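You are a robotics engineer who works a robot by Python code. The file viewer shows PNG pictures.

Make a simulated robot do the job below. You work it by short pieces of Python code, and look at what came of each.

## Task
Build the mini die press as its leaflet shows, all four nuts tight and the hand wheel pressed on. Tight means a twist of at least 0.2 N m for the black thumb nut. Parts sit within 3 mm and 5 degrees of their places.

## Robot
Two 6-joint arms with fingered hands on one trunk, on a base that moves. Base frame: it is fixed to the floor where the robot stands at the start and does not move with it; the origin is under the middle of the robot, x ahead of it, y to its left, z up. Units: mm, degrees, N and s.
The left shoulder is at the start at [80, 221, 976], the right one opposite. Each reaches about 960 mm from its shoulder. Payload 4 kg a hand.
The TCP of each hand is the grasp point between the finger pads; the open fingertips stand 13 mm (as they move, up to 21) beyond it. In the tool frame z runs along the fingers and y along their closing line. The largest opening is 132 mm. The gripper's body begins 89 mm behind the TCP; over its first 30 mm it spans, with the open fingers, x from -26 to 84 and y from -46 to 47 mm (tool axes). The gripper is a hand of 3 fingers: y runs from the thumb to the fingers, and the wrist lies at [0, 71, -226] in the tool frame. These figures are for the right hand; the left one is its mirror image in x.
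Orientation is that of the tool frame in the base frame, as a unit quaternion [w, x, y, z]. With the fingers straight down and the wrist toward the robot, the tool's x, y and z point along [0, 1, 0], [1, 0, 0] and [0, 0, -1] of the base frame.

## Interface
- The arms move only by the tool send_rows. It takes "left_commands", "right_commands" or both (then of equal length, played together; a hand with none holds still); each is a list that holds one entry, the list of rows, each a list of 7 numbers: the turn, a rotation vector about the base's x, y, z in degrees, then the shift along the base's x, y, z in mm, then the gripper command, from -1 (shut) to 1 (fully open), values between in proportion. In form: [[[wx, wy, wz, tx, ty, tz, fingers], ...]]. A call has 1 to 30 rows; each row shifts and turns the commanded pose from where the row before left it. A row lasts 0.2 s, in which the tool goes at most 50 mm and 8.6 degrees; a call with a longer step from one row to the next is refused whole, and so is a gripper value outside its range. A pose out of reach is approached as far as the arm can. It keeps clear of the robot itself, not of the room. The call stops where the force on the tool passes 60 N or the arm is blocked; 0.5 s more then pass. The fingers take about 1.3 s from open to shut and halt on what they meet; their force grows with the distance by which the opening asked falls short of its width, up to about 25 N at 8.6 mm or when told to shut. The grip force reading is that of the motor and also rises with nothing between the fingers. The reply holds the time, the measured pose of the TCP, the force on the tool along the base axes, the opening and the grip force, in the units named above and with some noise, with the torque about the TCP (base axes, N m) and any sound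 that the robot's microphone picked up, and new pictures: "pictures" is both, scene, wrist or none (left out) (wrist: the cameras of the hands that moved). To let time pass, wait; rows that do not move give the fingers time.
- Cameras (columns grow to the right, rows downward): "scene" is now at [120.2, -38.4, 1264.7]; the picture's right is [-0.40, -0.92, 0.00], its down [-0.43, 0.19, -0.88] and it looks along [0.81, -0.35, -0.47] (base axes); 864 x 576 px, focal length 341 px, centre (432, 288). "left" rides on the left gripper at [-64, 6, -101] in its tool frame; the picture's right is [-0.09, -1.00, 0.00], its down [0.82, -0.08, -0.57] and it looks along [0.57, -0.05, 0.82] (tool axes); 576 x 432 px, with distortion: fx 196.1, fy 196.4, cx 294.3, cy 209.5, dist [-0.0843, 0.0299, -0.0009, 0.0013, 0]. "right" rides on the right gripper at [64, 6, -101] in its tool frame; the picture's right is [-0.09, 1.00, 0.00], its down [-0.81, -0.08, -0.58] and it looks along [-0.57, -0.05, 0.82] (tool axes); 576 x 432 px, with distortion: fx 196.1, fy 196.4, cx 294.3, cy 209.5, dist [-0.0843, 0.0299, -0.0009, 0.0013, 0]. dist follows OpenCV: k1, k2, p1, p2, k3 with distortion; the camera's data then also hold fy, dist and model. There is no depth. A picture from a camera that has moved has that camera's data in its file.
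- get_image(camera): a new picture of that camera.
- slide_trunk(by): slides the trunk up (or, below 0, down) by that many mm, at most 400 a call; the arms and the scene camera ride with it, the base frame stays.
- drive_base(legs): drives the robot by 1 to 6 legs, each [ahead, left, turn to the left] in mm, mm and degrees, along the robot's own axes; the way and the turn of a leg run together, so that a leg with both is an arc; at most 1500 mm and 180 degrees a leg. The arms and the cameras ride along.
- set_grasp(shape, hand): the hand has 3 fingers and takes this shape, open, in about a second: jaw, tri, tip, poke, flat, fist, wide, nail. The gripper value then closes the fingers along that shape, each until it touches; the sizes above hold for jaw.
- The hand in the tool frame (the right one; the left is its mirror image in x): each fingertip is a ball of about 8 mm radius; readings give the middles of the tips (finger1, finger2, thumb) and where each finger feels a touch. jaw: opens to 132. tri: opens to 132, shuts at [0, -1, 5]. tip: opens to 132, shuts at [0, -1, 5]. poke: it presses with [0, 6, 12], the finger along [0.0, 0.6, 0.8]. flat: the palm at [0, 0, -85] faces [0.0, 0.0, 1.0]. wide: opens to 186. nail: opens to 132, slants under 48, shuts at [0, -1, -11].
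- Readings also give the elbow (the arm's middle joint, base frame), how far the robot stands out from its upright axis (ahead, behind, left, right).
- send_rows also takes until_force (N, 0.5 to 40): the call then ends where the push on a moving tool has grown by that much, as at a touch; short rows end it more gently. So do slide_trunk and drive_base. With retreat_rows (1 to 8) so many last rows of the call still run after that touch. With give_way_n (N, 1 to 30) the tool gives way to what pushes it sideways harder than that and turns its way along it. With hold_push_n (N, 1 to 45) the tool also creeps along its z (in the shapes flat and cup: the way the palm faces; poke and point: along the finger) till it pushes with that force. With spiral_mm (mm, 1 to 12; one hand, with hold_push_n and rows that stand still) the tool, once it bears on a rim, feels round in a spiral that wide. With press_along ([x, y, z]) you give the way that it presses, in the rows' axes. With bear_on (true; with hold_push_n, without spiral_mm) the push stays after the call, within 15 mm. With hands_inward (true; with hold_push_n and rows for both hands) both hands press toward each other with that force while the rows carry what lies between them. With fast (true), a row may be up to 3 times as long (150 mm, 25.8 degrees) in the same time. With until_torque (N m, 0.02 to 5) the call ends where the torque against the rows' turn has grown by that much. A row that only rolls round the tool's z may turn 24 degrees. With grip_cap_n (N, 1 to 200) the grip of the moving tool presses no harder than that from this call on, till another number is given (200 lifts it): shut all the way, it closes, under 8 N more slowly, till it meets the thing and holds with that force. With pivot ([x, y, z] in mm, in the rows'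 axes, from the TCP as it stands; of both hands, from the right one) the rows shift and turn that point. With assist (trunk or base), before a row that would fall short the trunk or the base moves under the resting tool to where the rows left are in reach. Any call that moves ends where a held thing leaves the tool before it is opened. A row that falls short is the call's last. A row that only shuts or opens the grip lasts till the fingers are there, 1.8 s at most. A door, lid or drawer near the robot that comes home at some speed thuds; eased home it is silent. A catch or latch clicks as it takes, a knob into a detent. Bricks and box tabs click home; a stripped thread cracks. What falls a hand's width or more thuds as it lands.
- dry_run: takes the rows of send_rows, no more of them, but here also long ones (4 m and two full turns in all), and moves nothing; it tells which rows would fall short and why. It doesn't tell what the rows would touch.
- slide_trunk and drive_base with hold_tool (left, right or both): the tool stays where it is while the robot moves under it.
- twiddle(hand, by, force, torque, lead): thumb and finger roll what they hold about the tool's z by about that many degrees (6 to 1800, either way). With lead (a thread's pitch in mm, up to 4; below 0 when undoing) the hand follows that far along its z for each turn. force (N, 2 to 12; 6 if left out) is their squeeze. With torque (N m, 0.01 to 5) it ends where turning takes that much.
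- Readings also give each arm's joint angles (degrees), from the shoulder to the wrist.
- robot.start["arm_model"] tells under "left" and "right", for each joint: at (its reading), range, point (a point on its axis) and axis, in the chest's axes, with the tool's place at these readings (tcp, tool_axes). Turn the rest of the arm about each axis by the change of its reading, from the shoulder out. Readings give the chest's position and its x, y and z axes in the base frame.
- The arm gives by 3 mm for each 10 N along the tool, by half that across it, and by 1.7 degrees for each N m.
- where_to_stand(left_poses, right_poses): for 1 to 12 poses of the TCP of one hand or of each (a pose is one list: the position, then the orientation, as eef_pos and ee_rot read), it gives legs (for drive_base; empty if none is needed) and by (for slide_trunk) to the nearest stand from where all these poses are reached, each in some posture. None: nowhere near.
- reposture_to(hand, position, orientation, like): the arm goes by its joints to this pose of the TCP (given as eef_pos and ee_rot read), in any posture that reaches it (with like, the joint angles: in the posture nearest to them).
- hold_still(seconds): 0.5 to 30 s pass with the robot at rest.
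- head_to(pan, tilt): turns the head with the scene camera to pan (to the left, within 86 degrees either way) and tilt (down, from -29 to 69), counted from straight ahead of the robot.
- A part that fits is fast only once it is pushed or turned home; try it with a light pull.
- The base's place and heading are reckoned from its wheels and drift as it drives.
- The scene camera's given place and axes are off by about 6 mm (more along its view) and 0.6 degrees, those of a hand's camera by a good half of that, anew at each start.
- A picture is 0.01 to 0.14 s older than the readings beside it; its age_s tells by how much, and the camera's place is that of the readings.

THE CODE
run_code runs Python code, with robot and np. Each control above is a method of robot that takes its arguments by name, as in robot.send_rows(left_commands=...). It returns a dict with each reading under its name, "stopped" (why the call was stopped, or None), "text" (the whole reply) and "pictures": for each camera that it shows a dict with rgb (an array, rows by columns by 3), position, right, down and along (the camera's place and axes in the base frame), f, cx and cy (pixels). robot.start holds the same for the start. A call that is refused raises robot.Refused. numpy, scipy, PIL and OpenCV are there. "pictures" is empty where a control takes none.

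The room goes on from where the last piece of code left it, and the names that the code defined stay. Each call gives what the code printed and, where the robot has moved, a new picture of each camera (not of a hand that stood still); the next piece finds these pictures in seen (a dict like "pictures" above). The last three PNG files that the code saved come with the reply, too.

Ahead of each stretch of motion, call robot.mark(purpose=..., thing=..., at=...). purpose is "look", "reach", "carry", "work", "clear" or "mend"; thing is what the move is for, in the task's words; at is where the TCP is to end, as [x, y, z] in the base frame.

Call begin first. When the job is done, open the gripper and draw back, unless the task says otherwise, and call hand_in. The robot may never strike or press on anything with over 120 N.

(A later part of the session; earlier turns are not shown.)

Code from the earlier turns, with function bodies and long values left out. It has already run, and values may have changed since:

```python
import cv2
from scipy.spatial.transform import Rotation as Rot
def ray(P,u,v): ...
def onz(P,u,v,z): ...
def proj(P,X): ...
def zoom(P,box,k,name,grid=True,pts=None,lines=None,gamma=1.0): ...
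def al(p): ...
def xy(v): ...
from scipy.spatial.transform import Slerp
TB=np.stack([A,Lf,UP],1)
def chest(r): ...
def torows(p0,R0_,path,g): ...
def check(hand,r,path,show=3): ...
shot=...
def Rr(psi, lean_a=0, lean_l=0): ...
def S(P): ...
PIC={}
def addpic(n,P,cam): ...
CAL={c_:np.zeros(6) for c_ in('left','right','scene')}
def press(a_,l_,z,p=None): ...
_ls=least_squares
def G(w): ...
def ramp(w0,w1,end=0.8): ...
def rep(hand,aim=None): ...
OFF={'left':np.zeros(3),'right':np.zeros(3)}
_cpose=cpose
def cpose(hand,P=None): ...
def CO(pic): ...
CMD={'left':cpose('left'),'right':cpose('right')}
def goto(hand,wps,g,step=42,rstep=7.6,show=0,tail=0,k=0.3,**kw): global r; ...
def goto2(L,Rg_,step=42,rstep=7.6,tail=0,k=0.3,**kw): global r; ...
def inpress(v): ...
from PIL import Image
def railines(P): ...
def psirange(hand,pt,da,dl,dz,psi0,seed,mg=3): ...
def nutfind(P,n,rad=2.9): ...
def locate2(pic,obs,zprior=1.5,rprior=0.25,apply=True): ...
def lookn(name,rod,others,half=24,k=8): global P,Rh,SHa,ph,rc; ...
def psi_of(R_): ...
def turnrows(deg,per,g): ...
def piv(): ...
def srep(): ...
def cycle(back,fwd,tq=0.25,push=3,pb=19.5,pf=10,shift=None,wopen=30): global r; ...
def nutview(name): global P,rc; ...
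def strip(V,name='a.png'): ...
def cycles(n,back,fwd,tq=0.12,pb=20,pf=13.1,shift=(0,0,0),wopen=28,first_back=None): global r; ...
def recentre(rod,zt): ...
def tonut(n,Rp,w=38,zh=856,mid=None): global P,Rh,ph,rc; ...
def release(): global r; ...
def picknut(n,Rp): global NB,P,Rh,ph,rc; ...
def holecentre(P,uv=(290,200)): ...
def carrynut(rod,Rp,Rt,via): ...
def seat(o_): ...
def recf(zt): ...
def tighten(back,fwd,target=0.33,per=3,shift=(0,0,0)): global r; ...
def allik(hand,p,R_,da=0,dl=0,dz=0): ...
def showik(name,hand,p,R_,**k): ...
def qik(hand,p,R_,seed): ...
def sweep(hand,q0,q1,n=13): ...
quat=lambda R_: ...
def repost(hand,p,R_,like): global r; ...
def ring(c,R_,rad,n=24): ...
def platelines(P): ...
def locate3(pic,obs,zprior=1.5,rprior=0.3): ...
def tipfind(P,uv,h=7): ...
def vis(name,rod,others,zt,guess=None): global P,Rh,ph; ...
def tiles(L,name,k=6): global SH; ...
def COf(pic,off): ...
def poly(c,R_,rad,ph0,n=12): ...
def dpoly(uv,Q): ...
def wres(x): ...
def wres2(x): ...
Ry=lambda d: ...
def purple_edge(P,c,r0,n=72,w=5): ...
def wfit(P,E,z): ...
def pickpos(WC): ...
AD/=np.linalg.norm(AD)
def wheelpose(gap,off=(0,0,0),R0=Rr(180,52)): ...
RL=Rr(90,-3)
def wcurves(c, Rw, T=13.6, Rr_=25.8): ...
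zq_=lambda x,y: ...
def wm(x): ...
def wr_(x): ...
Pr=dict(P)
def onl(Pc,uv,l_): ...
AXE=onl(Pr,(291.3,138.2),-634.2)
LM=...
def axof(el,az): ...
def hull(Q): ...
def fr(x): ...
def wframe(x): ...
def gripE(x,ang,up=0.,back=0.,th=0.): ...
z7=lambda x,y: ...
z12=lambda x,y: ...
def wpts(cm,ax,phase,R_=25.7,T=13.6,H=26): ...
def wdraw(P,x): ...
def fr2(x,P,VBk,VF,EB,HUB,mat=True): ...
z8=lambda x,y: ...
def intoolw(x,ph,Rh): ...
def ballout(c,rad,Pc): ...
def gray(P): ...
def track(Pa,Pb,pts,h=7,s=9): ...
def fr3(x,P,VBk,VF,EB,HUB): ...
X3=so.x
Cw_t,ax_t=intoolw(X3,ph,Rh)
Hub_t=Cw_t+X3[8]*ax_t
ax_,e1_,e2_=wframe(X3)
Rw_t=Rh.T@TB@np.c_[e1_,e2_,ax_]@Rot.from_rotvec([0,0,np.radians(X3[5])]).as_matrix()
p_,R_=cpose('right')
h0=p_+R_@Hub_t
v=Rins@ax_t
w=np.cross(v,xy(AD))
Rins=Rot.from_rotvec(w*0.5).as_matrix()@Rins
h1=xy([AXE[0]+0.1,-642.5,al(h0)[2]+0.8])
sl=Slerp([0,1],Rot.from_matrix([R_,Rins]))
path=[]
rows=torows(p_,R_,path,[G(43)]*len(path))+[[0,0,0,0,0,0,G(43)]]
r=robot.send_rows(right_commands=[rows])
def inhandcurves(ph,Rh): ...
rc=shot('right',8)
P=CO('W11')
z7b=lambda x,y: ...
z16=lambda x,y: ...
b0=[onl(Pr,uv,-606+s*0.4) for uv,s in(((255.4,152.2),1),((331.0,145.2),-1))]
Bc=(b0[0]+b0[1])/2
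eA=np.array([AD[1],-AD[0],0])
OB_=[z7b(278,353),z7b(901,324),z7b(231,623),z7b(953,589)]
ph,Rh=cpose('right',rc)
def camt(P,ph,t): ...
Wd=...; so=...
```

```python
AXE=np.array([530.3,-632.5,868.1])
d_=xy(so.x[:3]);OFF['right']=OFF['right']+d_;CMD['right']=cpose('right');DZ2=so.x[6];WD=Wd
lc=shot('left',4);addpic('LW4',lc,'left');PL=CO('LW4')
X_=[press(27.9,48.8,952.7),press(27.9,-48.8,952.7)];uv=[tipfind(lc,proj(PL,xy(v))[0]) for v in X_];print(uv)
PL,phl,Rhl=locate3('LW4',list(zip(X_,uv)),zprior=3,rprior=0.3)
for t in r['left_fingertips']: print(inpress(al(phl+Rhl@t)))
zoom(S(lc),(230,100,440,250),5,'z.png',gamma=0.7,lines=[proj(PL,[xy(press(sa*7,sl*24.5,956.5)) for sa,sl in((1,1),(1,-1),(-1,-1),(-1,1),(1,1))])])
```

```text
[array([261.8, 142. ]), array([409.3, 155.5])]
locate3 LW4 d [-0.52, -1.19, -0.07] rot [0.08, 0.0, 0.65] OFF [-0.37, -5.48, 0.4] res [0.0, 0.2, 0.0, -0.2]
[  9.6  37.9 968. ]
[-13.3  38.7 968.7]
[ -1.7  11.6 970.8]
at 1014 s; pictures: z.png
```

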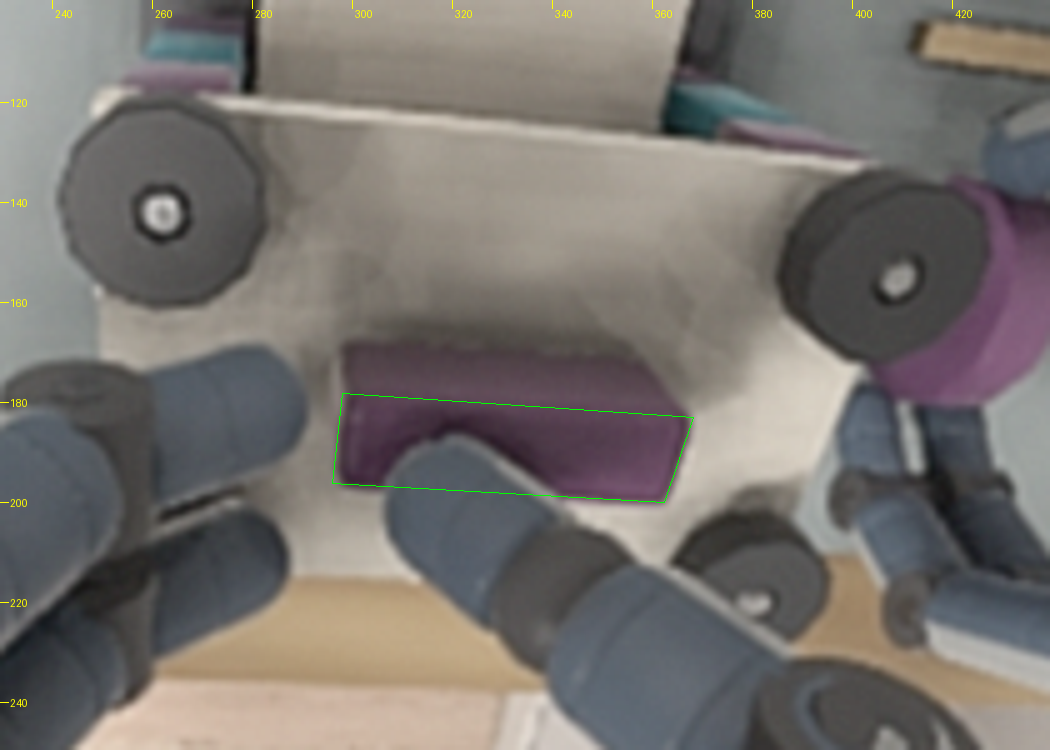

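```python
robot.mark(purpose='work',thing='die press (hold it down by its handle)',at=(cpose('left')[0]+xy([1.6,-3,-7])).tolist())
dv=xy([1.6,-3,-4.5])
r=robot.send_rows(left_commands=[[[0,0,0,*map(float,dv),G(10)]]+[[0,0,0,0,0,0,G(10)]]*4],hold_push_n=15,press_along=[0,0,-1],bear_on=True)
rep('left');rep('right');print(r['left_fingertips'],r['right_fingertips'])
rc=shot('right',6);addpic('W12',rc,'right');P=CO('W12');ph,Rh=cpose('right',rc)
zoom(S(rc),(214,150,384,320),6,'z.png',gamma=0.6,lines=[proj(P,v) for v in inhandcurves(ph,Rh)])
```

```text
t 1015.3 left stopped:None F [-0.1 -3.4 13.1] T [-0.15, 0.03, 0.02] w 12.3 g 0.1 at [531.77, -531.9, 970.11]
t 1015.3 right stopped:None F [ 0.4 -0.3  0.1] T [-0.02, -0.02, -0.03] w 41.9 g 0.1 at [529.85, -674.67, 874.36]
[[-11.3, 12.7, 5.1], [11.6, 13.5, 4.5], [-0.7, -14.3, 2.6]] [[12.3, 28.2, 5.6], [-12.5, 28.2, 4.7], [0.5, -28.7, 3.9]]
at 1017 s; pictures: scene, left, z.png
```

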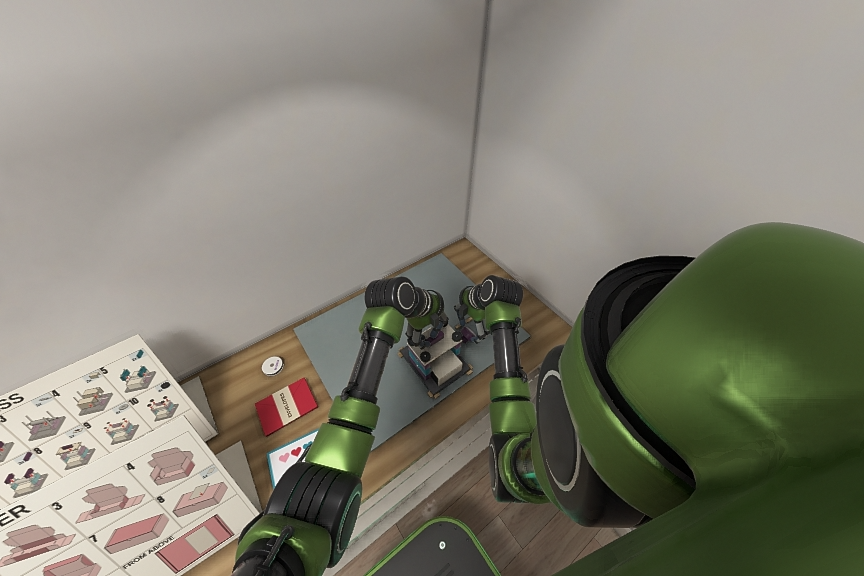

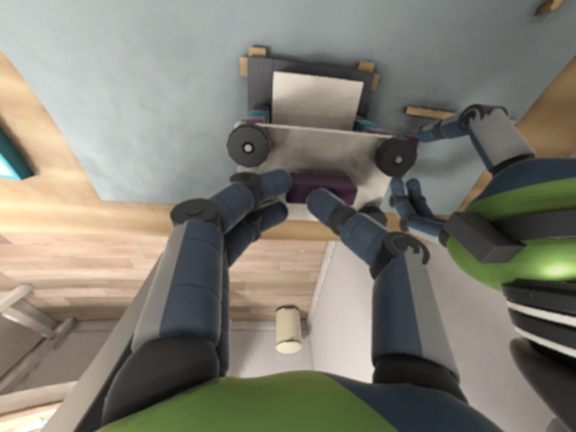

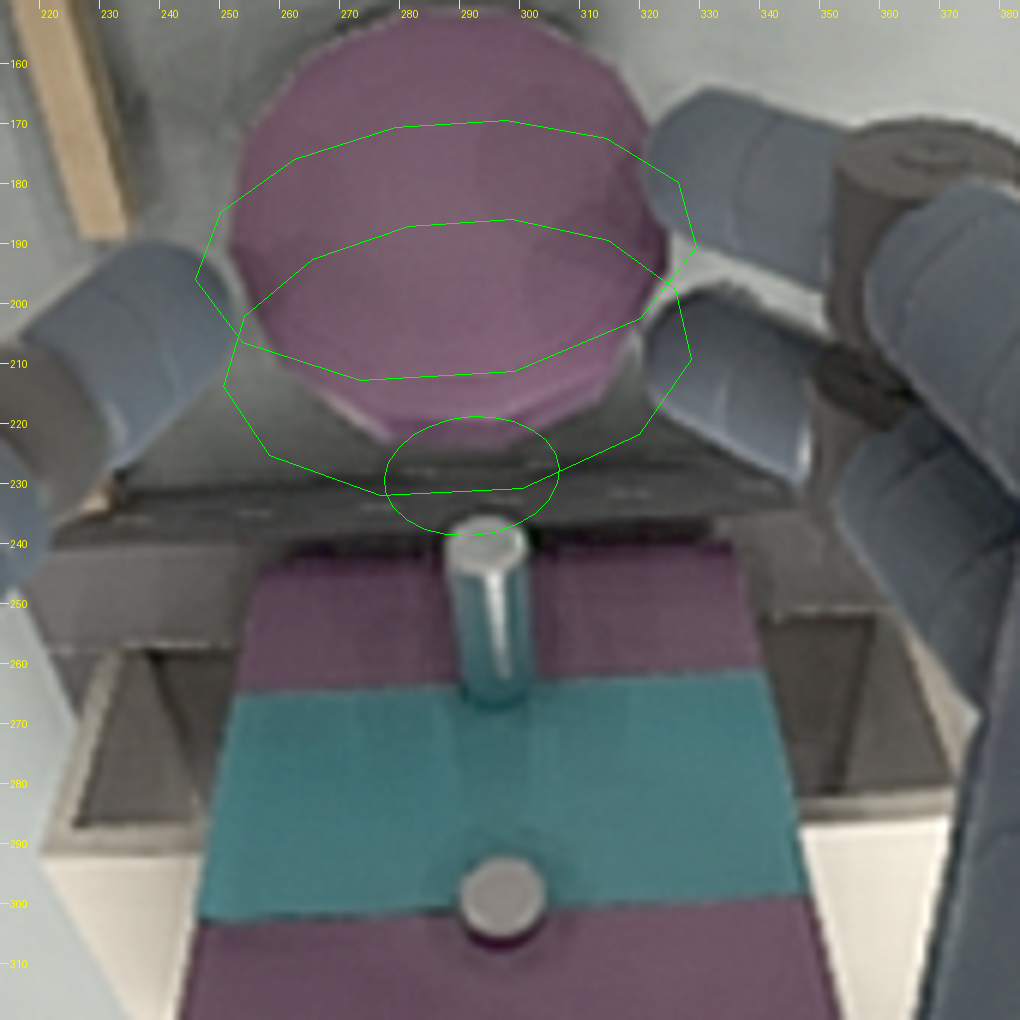

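```python
rc=shot('right',8);addpic('W12',rc,'right');P=CO('W12');ph,Rh=cpose('right',rc);sc=shot('scene',8)
zoom(S(rc),(240,135,340,235),10,'z.png',gamma=0.6)
zoom(S(PIC['W4'][0]),(235,310,325,380),11,'z2.png',gamma=0.6)
zoom(S(sc),(448,315,488,355),22,'z3.png',gamma=0.7)
```

```text
at 1024 s; pictures: z.png, z2.png, z3.png
```

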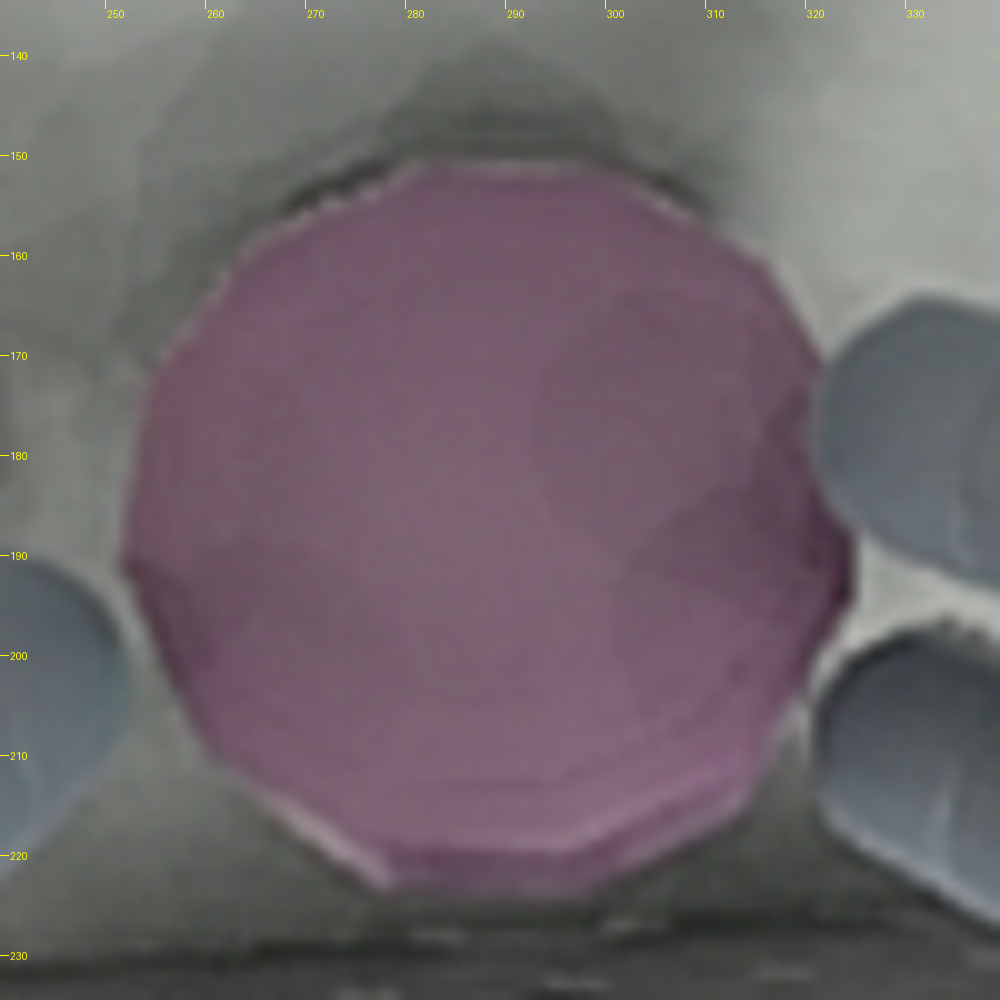

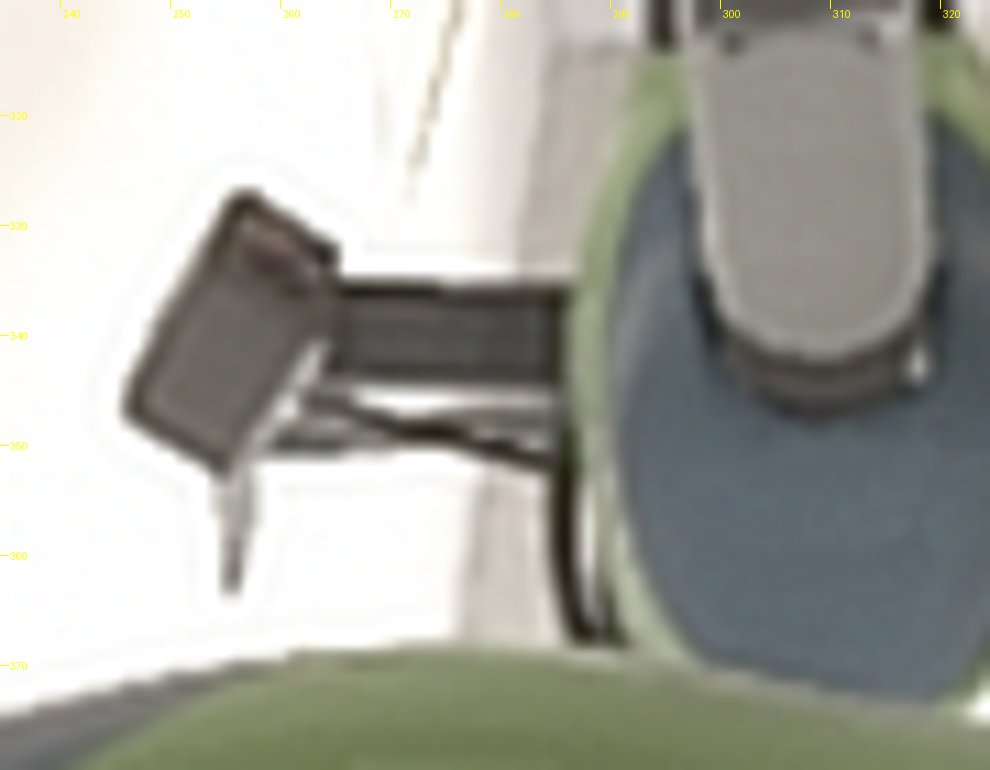

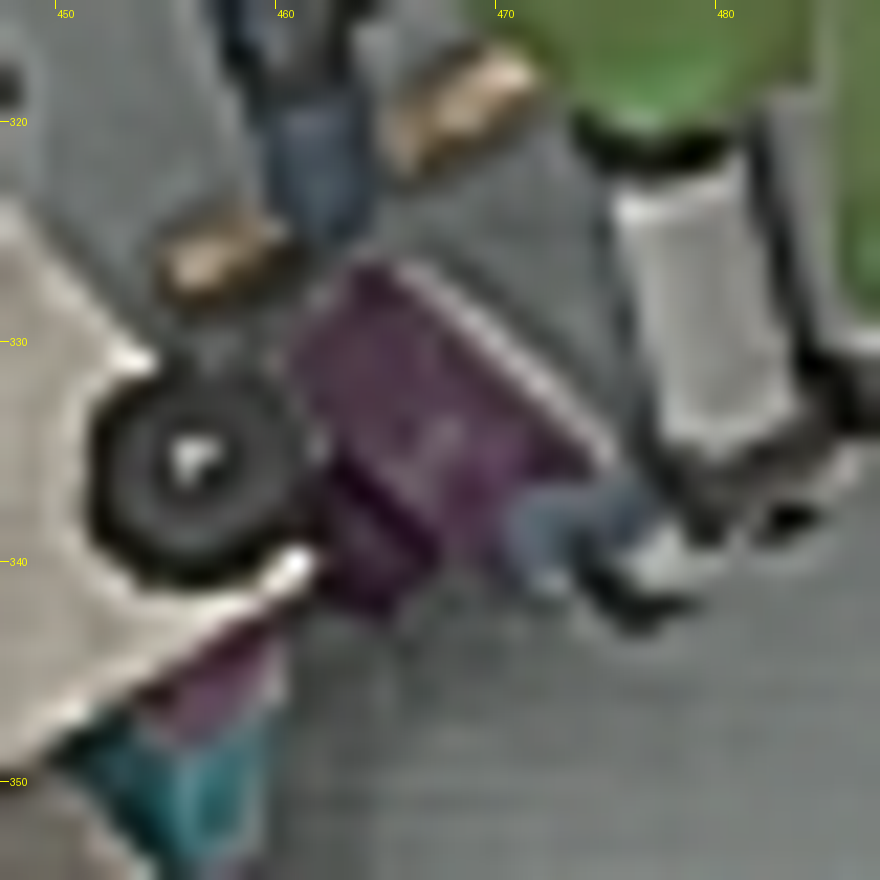

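```python
z10=lambda x,y:np.array((240+x/10-.5,135+y/10-.5))
VBk=[z10(*v) for v in[(418,160),(580,158),(765,260),(120,565),(205,742),(375,845),(575,848),(742,765),(857,575),(148,375),(252,240)]]
VF=[z10(*v) for v in[(380,890),(580,897),(742,805)]]
def fr4(x,P):
    xx=np.r_[x,26.4,14.1,27.3];Q=wdraw(P,xx);o=[]
    for V,k in((VBk,'back'),(VF,'front')):
        for v in V:o+=list((Q[k][np.linalg.norm(Q[k]-v,axis=1).argmin()]-v)/0.7)
    d=wpts(x[:3],axof(x[3],x[4]),x[5],26.4,14.1,27.3)
    return np.array(o+[(min(v[2] for v in d['front'])-min(v[2] for v in d['hub']))/1.0])
ss=sorted([_ls(fr4,[531,-662,851,-35,az,pz],args=(P,),loss='soft_l1') for pz in(0,10,20) for az in(-10,10)],key=lambda s:s.cost)
XW=np.r_[ss[0].x,26.4,14.1,27.3];d=wpts(XW[:3],axof(XW[3],XW[4]),XW[5],*XW[6:]);print(XW.round(1),ss[0].cost,[round(min(v[2] for v in d[k]),1) for k in('front','hub')])
zoom(S(rc),(240,135,340,235),10,'z.png',gamma=0.6,lines=list(wdraw(P,XW).values())[:3])
# camera housing of the left hand, as the right camera saw it
Pc=COf('W4',[1.76-1.2,4.12-1.4,-0.4]);A1=PIC['LW1'][0];pl_,Rl_=_cpose('left',A1);pl_=pl_+xy([1.36,1.82,-0.33])
for uv in((256.5,326.3),(245.3,346.5),(255,352.5),(265.3,332),(255.5,363.5)):
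    o,dd=ray(Pc,*uv);o=Rl_.T@(o-pl_);dd=Rl_.T@dd;print([(o+dd*(yy-o[1])/dd[1]).round(0).tolist() for yy in(-4,6,16)])
g_=shot('right',1);print(track(rc,g_,VBk[:3]).round(1))
```

```text
[ 529.4 -671.3  849.8  -38.6    3.1   20.5   26.4   14.1   27.3] 11.36244292219971 [np.float64(825.2), np.float64(824.4)]
[[-66.0, -4.0, -90.0], [-68.0, 6.0, -96.0], [-71.0, 16.0, -102.0]]
[[-83.0, -4.0, -117.0], [-86.0, 6.0, -124.0], [-90.0, 16.0, -132.0]]
[[-71.0, -4.0, -126.0], [-74.0, 6.0, -133.0], [-77.0, 16.0, -141.0]]
[[-55.0, -4.0, -98.0], [-57.0, 6.0, -105.0], [-60.0, 16.0, -111.0]]
[[-72.0, -4.0, -141.0], [-75.0, 6.0, -149.0], [-78.0, 16.0, -158.0]]
[[ 0.   0.1  1. ]
 [-0.2  0.2  1. ]
 [-0.1  0.1  1. ]]
at 1028 s; pictures: z.png
```

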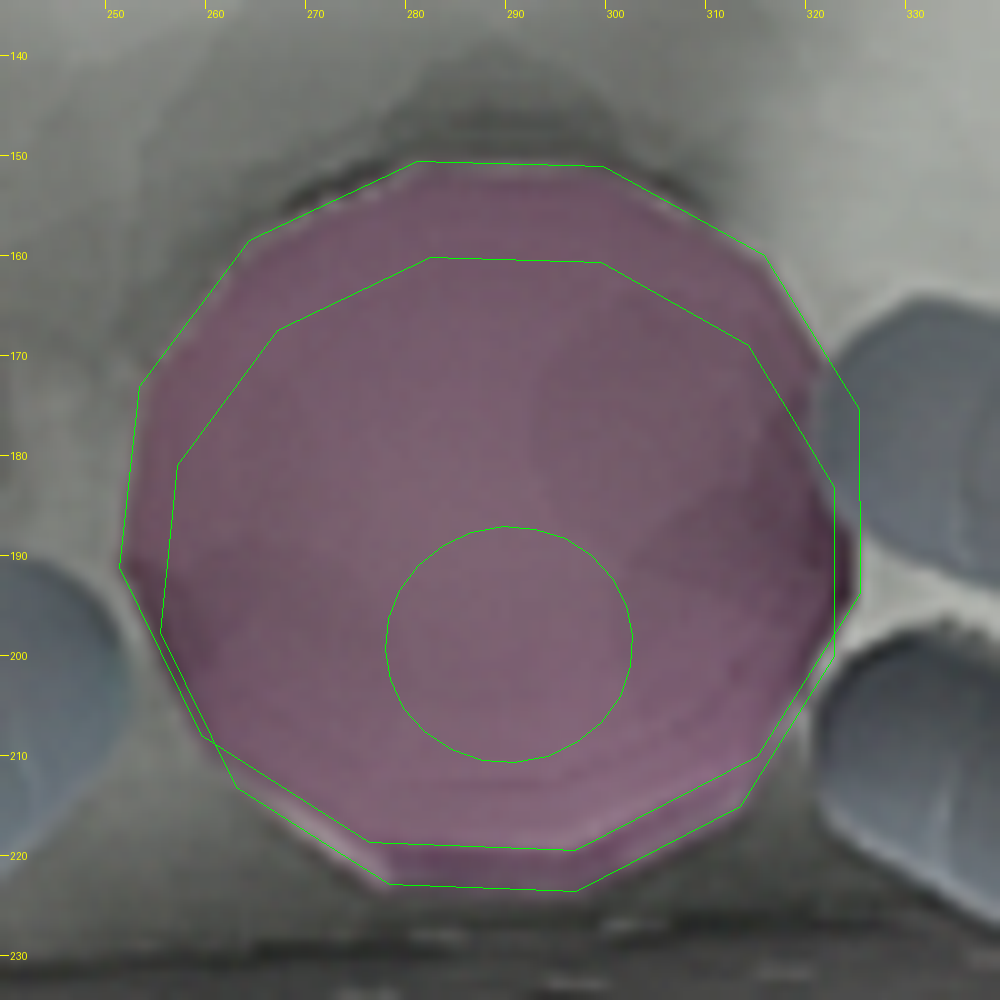

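```python
r=robot.hold_still(seconds=0.5);rep('left');print(r['left_mean force'],r.get('left_touch'),r['left_fingertips']);rep('right')
A_=[robot.get_image(camera='right')['pictures']['right'] for _ in range(5)]
def gray(P): return np.ascontiguousarray(cv2.GaussianBlur(P['rgb'].astype(np.float32).mean(2),(0,0),0.8))
for a_ in A_: print(track(PIC['W11'][0],a_,[(294.8,243),(297.8,298.8),(253,265),(342,261)],h=6,s=5)[:,:2].round(1).tolist())
print(CAL)
VD=np.array([-0.57,-0.05,0.82])
def fr5(x,P):
    xx=np.r_[x,25.7,13.7,26.5];Q=wdraw(P,xx);o=[]
    for V,k in((VBk,'back'),(VF,'front')):
        for v in V:o+=list((Q[k][np.linalg.norm(Q[k]-v,axis=1).argmin()]-v)/0.7)
    d=wpts(x[:3],axof(x[3],x[4]),x[5],25.7,13.7,26.5)
    return np.array(o+[(min(v[2] for v in d['front'])-min(v[2] for v in d['hub']))/1.0])
XW=np.r_[_ls(fr5,XW[:6],args=(P,),loss='soft_l1').x,25.7,13.7,26.5];d=wpts(XW[:3],axof(XW[3],XW[4]),XW[5],*XW[6:]);print(XW.round(1),[round(min(v[2] for v in d[k]),1) for k in('front','hub')])
def gripB(x,ang,beta=24,back=0.):
    ax,e1,e2=wframe(x);y=np.cos(np.radians(ang))*e1+np.sin(np.radians(ang))*e2
    R_=np.c_[np.cross(y,ax),y,ax]@Ry(beta)
    return x[:3]-4.3*R_[:,2]-0.8*y-back*ax,TB@R_
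c0,Rc0=chest(r);ax,e1,e2=wframe(XW);h=np.cross([0,0,1.],ax);h/=np.linalg.norm(h);print('horizontal at',np.degrees(np.arctan2(h@e2,h@e1)))
for ang in(XW[5]+60,XW[5]+90):
    pg,Rg=gripB(XW,ang);print(round(ang),pg.round(1),(TB.T@Rg).round(2).tolist());showik('grip','right',pg,Rg)
    for nm,t in(('f1',[12,39,5]),('f2',[-12,39,5]),('th',[0,-40,4]),('cam',[85,6,-122])): print('  ',nm,(pg+TB.T@Rg@t).round(1))
for ll in(-15,0,15):
    Ri=TB@Rot.from_rotvec([0,np.radians(ll),0]).as_matrix()@TB.T@Rr(180.6,66);showik('pre %d'%ll,'right',np.array([531,-672,870.]),Ri);showik('home','right',np.array([531,-645,870.]),Ri)
```

```text
t 1032.6 left stopped:None F [-1.1 -1.7 20.4] T [-0.65, 0.02, 0.01] w 12.3 g 0.0 at [531.78, -531.91, 970.31]
  > left_touch: [-, -, [0.4, -15.1, 12.7]]
[0.57, -2.6, 14.86] [None, None, [0.4, -15.1, 12.7]] [[-11.3, 12.7, 5.1], [11.6, 13.5, 4.5], [-0.7, -14.3, 2.6]]
t 1032.6 right stopped:None F [-0.8  0.7  0.6] T [-0.01, -0.02, 0.0] w 44.6 g 0.0 at [529.86, -674.67, 874.55]
  > left_touch: [-, -, [0.4, -15.1, 12.7]]
[[-0.0, -1.9], [-0.6, 1.0], [-1.0, 1.5], [-1.0, 0.2]]
[[0.0, -1.9], [-0.6, 1.0], [-0.7, 1.5], [-1.0, 0.1]]
[[0.0, -1.9], [-0.6, 1.1], [-0.9, 1.7], [-1.1, 0.2]]
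[[-0.0, -1.9], [-0.6, 0.9], [-0.9, 1.6], [-1.0, 0.1]]
[[-0.0, -1.9], [-0.6, 1.0], [-0.9, 1.6], [-1.0, 0.2]]
{'left': array([-1.2, -1.5, -0.7,  0.1,  0. , -0.2]), 'right': array([ 3.5, -1.5, -1.2, -0.3,  0.3,  0.3]), 'scene': array([ 0.5, -3.4, 11.6,  0.4,  0.1, -0. ])}
[ 529.1 -673.2  853.1  -38.6    3.1   20.5   25.7   13.7   26.5] [np.float64(829.2), np.float64(828.2)]
horizontal at 91.96224331530887
80 [ 529.5 -675.1  857. ] [[0.13, -0.99, 0.11], [-0.88, -0.07, 0.46], [-0.45, -0.16, -0.88]]
grip           [50, 13, 78, 54, -82, 130] m33 | [50, 13, 78, -126, 82, -50] m33 [([217.0, -521.0, 1080.0], [436.0, -784.0, 1045.0])]
   f1 [ 493.2 -686.2  841.2]
   f2 [ 490.  -665.   851.9]
   th [ 569.3 -670.5  859.8]
   cam [ 521.9 -807.   925.7]
110 [ 530.3 -675.5  856.7] [[-0.34, -0.94, -0.1], [-0.84, 0.25, 0.48], [-0.42, 0.25, -0.87]]
grip           [44, 16, 77, 31, -80, 161] m11 | [44, 16, 77, -149, 80, -19] m15 [([241.0, -527.0, 1088.0], [487.0, -766.0, 1071.0])]
   f1 [ 489.3 -673.4  856.9]
   f2 [ 497.3 -653.3  867.1]
   th [ 567.4 -683.5  843.3]
   cam [ 508.7 -804.   928.5]
pre -15         []
home           [54, 35, 23, 78, -94, 119] m21 | [54, 35, 22, -102, 94, -61] m20 [([283.0, -631.0, 1154.0], [439.0, -851.0, 940.0])]
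pre 0           []
home           [52, 34, 30, 69, -91, 135] m24 | [53, 34, 30, -111, 91, -45] m24 [([285.0, -621.0, 1147.0], [460.0, -851.0, 961.0])]
pre 15          []
home           [50, 37, 27, 60, -89, 147] m25 | [50, 37, 27, -120, 89, -33] m25 [([302.0, -626.0, 1160.0], [486.0, -851.0, 976.0])]
at 1034 s; pictures: scene
```

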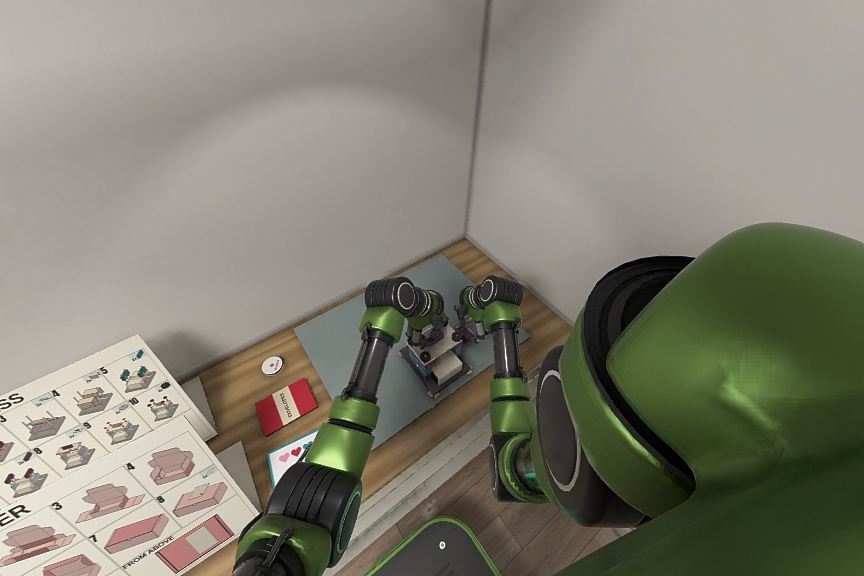

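```python
CAL['right']=CAL['right'].copy();CAL['right'][2]+=2.5;OFF['right']=OFF['right']-2.5*np.array(P['along'])
CMD['right']=cpose('right');CMD['left']=cpose('left')
pg,Rg=gripB(XW,81);ppre=gripB(XW,81,back=22)[0]+[0,0,5]
for dz in(-80,-110):
    showik('grip',"right",pg,Rg,dz=dz);showik('pre','right',np.array([531,-676,870.]),Rr(180.6,66),dz=dz);showik('home','right',np.array([531,-643,870.]),Rr(180.6,66),dz=dz);showik('left','left',press(0,20,985),RL,dz=dz);showik('left','left',press(0,20,968),RL,dz=dz)
pp_,RR_=CMD['right'];Rm=Slerp([0,1],Rot.from_matrix([RR_,Rg]))
robot.mark(purpose='mend',thing='hand wheel',at=xy(pg).tolist())
goto2(([(CMD['left'][0]+[0,0,17],RL)],G(10),0,7),([(pp_+xy([0,-5,6]),Rm(0.2).as_matrix()),(xy(ppre),Rg)],ramp(50,65,0.4),0,9),tail=1,k=1)
lc=shot('left',4);addpic('LW5',lc,'left');PL=CO('LW5');rc=shot('right',4);addpic('W13',rc,'right');P=CO('W13')
zoom(S(rc),(214,130,374,290),6,'z.png',gamma=0.6,lines=list(wdraw(P,XW).values())[:3])
```

```text
grip           [50, 13, 91, 53, -89, 141] m26 | [50, 13, 91, -127, 89, -39] m26 [([218.0, -522.0, 1001.0], [436.0, -784.0, 1046.0])]
pre            [54, 31, 50, 70, -99, 151] m16 | [54, 31, 50, -110, 99, -29] m16 [([269.0, -612.0, 1054.0], [460.0, -882.0, 961.0])]
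home           [52, 25, 59, 71, -98, 155] m17 | [52, 25, 59, -109, 98, -25] m17 [([256.0, -582.0, 1033.0], [460.0, -849.0, 961.0])]
left           [-50, 41, 73, 27, -80, 143] m29 | [-50, 41, 73, -153, 80, -37] m11 [([320.0, -198.0, 1101.0], [531.0, -448.0, 1207.0])]
left           [-50, 40, 72, 27, -78, 142] m30 | [-50, 40, 72, -153, 78, -38] m11 [([317.0, -195.0, 1096.0], [531.0, -448.0, 1190.0])]
grip           [50, 14, 95, 53, -92, 145] m23 | [50, 14, 95, -127, 92, -35] m23 [([221.0, -526.0, 972.0], [436.0, -783.0, 1046.0])]
pre            [54, 29, 58, 71, -101, 157] m14 | [54, 29, 58, -109, 101, -23] m14 [([265.0, -605.0, 1019.0], [460.0, -882.0, 961.0])]
home           [52, 24, 66, 72, -100, 160] m12 | [52, 24, 66, -108, 100, -20] m15 [([253.0, -577.0, 1000.0], [460.0, -849.0, 961.0])]
left           [-50, 43, 75, 26, -83, 145] m27 | [-50, 43, 75, -154, 83, -35] m10 [([325.0, -204.0, 1079.0], [531.0, -448.0, 1207.0])]
left           [-50, 42, 74, 26, -81, 144] m28 | [-50, 42, 74, -154, 81, -36] m10 [([322.0, -200.0, 1074.0], [531.0, -448.0, 1190.0])]
rows 5 min margin 31 max joint step 8
t 1040.5 left stopped:None F [ 0.3 -1.1 -0.1] T [-0.01, 0.01, 0.0] w 10.9 g 0.0 at [530.17, -527.3, 978.83] err [-1.61, 4.61, -8.48] rot [1.12, 0.15, 0.28]
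t 1040.5 right stopped:None F [0.7 0.2 0.1] T [0.02, -0.01, -0.02] w 64.0 g 0.0 at [528.98, -694.06, 876.3] err [0.44, -1.74, 0.53] rot [-0.25, 0.3, -0.03]
at 1041 s; pictures: scene, right, left, z.png
```

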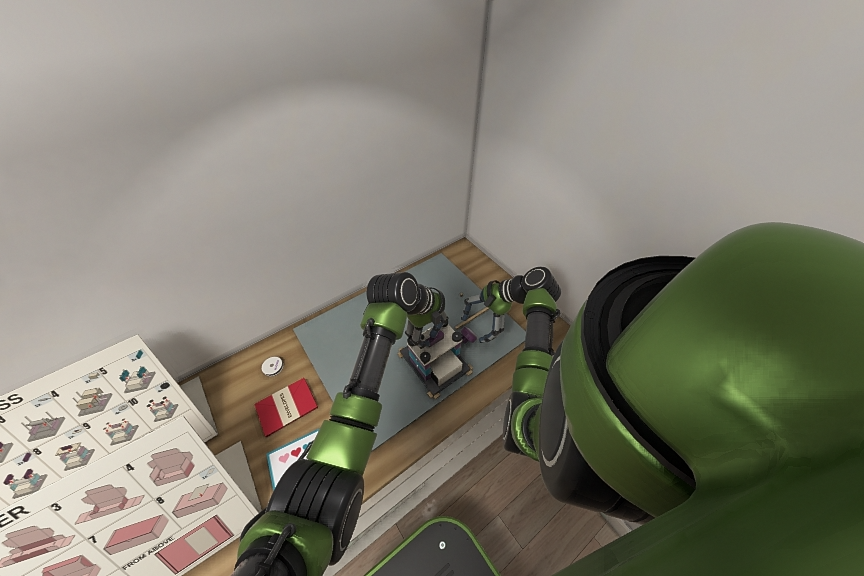

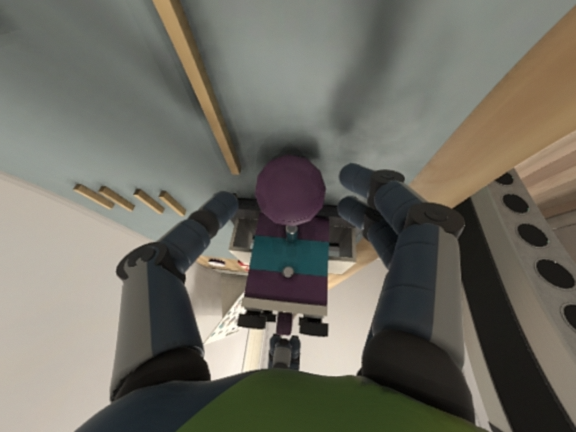

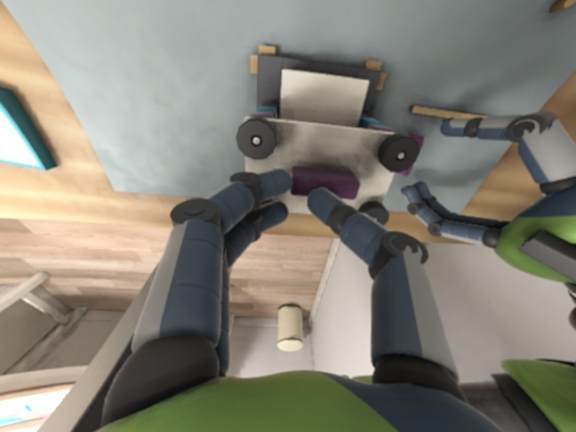

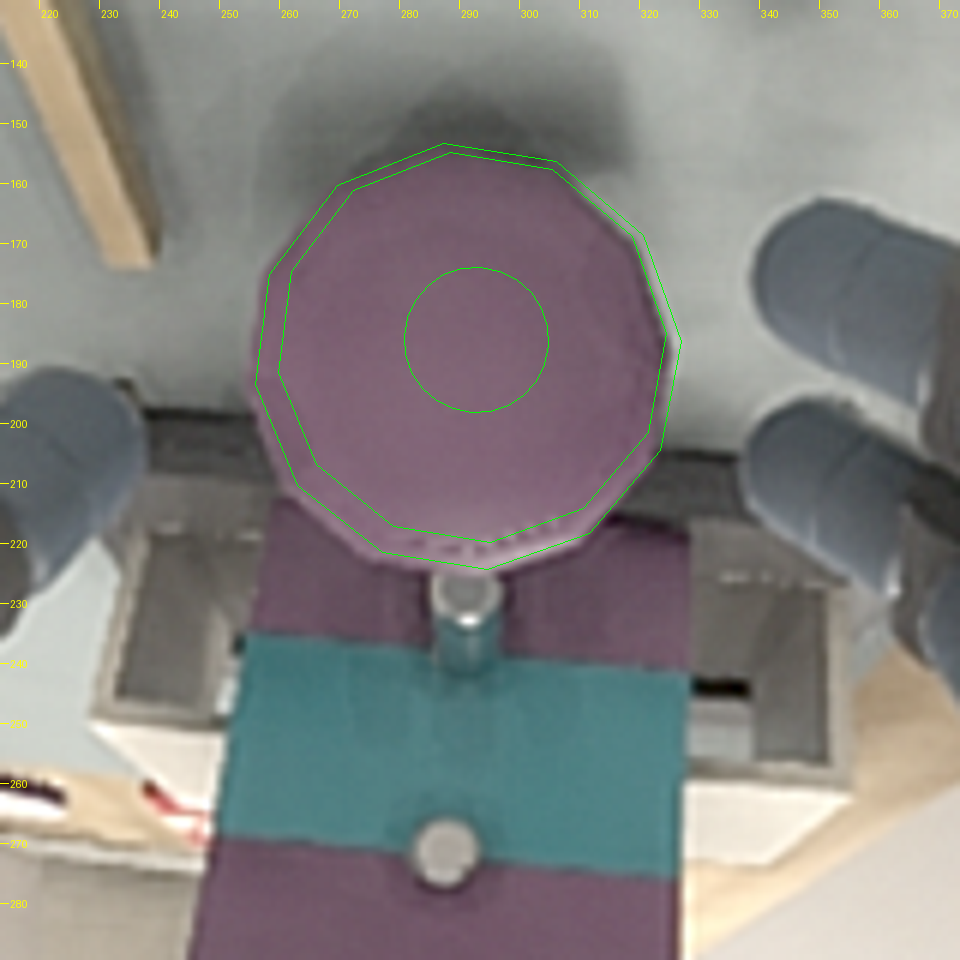

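```python
robot.mark(purpose='mend',thing='hand wheel',at=xy(pg).tolist())
r=robot.slide_trunk(by=-60,hold_tool='both');rep('right');rep('left');print(r['chest position'],r['right_joint angles'])
CMD['right']=cpose('right');CMD['left']=cpose('left')
lc=shot('left',6);addpic('LW5',lc,'left');PL=CO('LW5');rc=shot('right',6);addpic('W13',rc,'right');P=CO('W13')
def crop(Pp,c,h=26,k=9,gam=0.5):
    x0_,y0_=int(c[0])-h,int(c[1])-h;a=(255*(S(Pp)['rgb'][y0_:y0_+2*h,x0_:x0_+2*h]/255.)**gam).astype(np.uint8);return np.array(Image.fromarray(a).resize((2*h*k,2*h*k),Image.BICUBIC))
A4=PIC['LW4'][0];cs=[tipfind(lc,proj(PL,xy(v))[0]) for v in X_]
Image.fromarray(np.vstack([np.hstack([crop(A4,(261.8,142)),crop(A4,(409.3,155.5))]),np.hstack([crop(lc,cs[0]),crop(lc,cs[1])])])).save('z2.png')
zoom(S(rc),(234,135,354,285),7,'z.png',gamma=0.6)
```

```text
t 1042.1 right stopped:None F [0.5 0.2 0.1] T [0.01, 0.01, 0.0] w 64.0 g 0.1 at [529.18, -694.2, 876.67]
t 1042.1 left stopped:None F [-0.1 -0.7  1.1] T [-0.04, -0.01, 0.01] w 10.9 g 0.1 at [529.93, -527.14, 979.13]
[131.4, -174.0, 1377.2] [50.4, 13.9, 0.0, 89.7, 52.9, -89.6, 140.1]
at 1042 s; pictures: scene, z2.png, z.png
```

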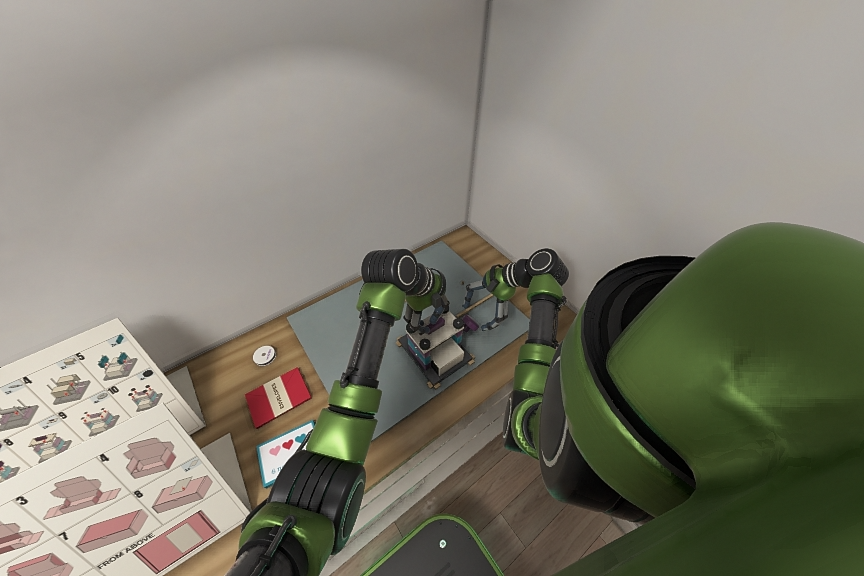

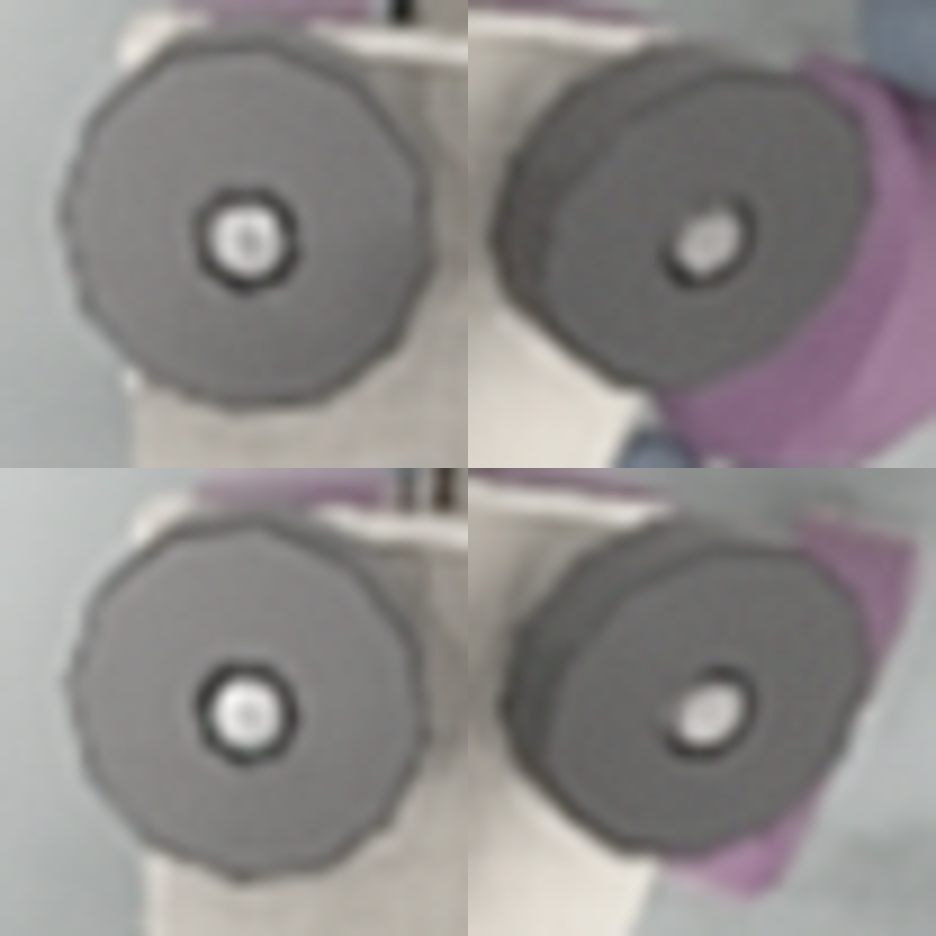

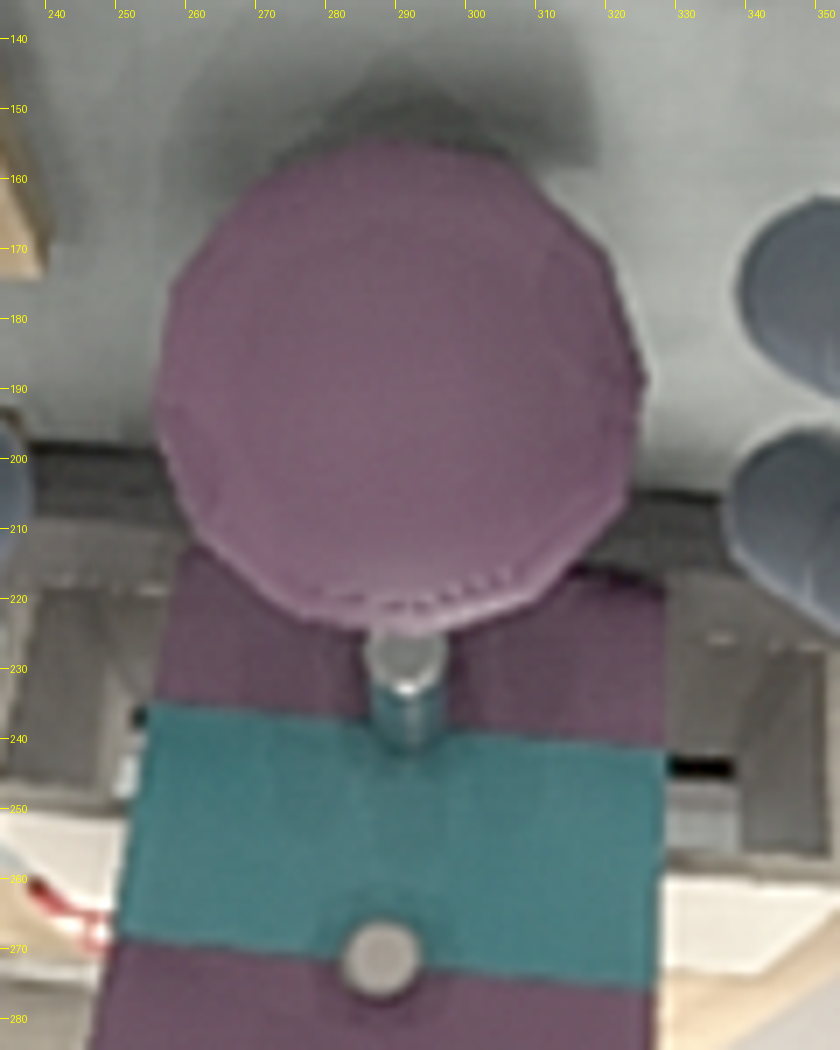

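```python
def locblock(pic,OB_,extra=()):
    Pp=CO(pic);php,Rhp=cpose('right',PIC[pic][0])
    X=[Bc+WD*eA,Bc-WD*eA,Bc+WD*eA+[0,0,DZ2],Bc-WD*eA+[0,0,DZ2]];XX=[v for v,o in zip(X,OB_) if o is not None]+[e[0] for e in extra];UU=[o for o in OB_ if o is not None]+[e[1] for e in extra]
    so=_ls(lambda t:np.r_[(proj(camt(Pp,php,t)[0],[xy(v) for v in XX])-UU).ravel()/0.35,t[:3]/3,t[3:6]/0.3],np.zeros(6))
    Q,p2_,dR=camt(Pp,php,so.x);print(pic,'d',so.x.round(2).tolist(),'res',(so.fun[:-6]*0.35).round(1).tolist());return Q,p2_,dR@Rhp,so.x
z7c=lambda x,y:np.array((234+x/7-.5,135+y/7-.5))
P13,ph,Rh,t_=locblock('W13',[z7c(147,703),z7c(667,749),z7c(114,935),z7c(657,991)])
OFF['right']=OFF['right']+xy(t_[:3]);CMD['right']=cpose('right')
V13=[z7c(*v) for v in[(390,138),(505,160),(605,250),(649,380),(626,500),(540,602),(420,636),(292,617),(192,530),(152,415),(170,287),(258,185)]]
def fr6(x):
    xx=np.r_[x,25.7,13.7,26.5];Q=wdraw(P13,xx)['back'];o=[]
    for v in V13:o+=list((Q[np.linalg.norm(Q-v,axis=1).argmin()]-v)/0.6)
    return np.r_[o,(x[3]+38)/1.0,(x[4]-3.1)/2]
so=_ls(fr6,XW[:6],loss='soft_l1');X4=np.r_[so.x,25.7,13.7,26.5];d=wpts(X4[:3],axof(X4[3],X4[4]),X4[5],*X4[6:]);print(X4.round(1),XW.round(1),so.cost,[round(min(v[2] for v in d[k]),1) for k in('front','hub')])
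print('axle',al(onz(P13,*z7c(406,655),868.1)).round(1))
pg,Rg=gripB(X4,X4[5]+60.5)
robot.mark(purpose='mend',thing='hand wheel',at=xy(pg).tolist())
goto('right',[(xy(pg),Rg)],ramp(65,60,0.9),step=10,tail=1,k=1)
rc=shot('right',6);addpic('W14',rc,'right');P=CO('W14');ph,Rh=cpose('right',rc);print(r['right_fingertips'],r.get('right_touch'))
zoom(S(rc),(214,140,374,300),7,'z.png',gamma=0.6,lines=[wdraw(P,X4)['back']])
```

```text
W13 d [0.41, -1.73, -0.45, 0.08, -0.1, 0.06] res [0.9, 0.1, -0.3, -0.2, -0.8, 0.2, 0.3, -0.1]
[ 530.2 -675.   854.   -37.6    3.1   21.7   25.7   13.7   26.5] [ 529.1 -673.2  853.1  -38.6    3.1   20.5   25.7   13.7   26.5] 6.500969723009344 [np.float64(829.8), np.float64(829.4)]
axle [ 529.4 -634.4  868.1]
t 1043.4 right stopped:None F [ 1.1 -0.4 -0.1] T [0.02, 0.0, 0.03] w 60.4 g 0.0 at [530.17, -675.17, 855.44] err [-0.43, 1.87, -2.47] rot [-0.16, -0.03, 0.16]
[[12.3, 39.5, 5.9], [-12.6, 38.6, 4.8], [0.0, -38.8, 4.2]] None
at 1043 s; pictures: scene, right, z.png
```

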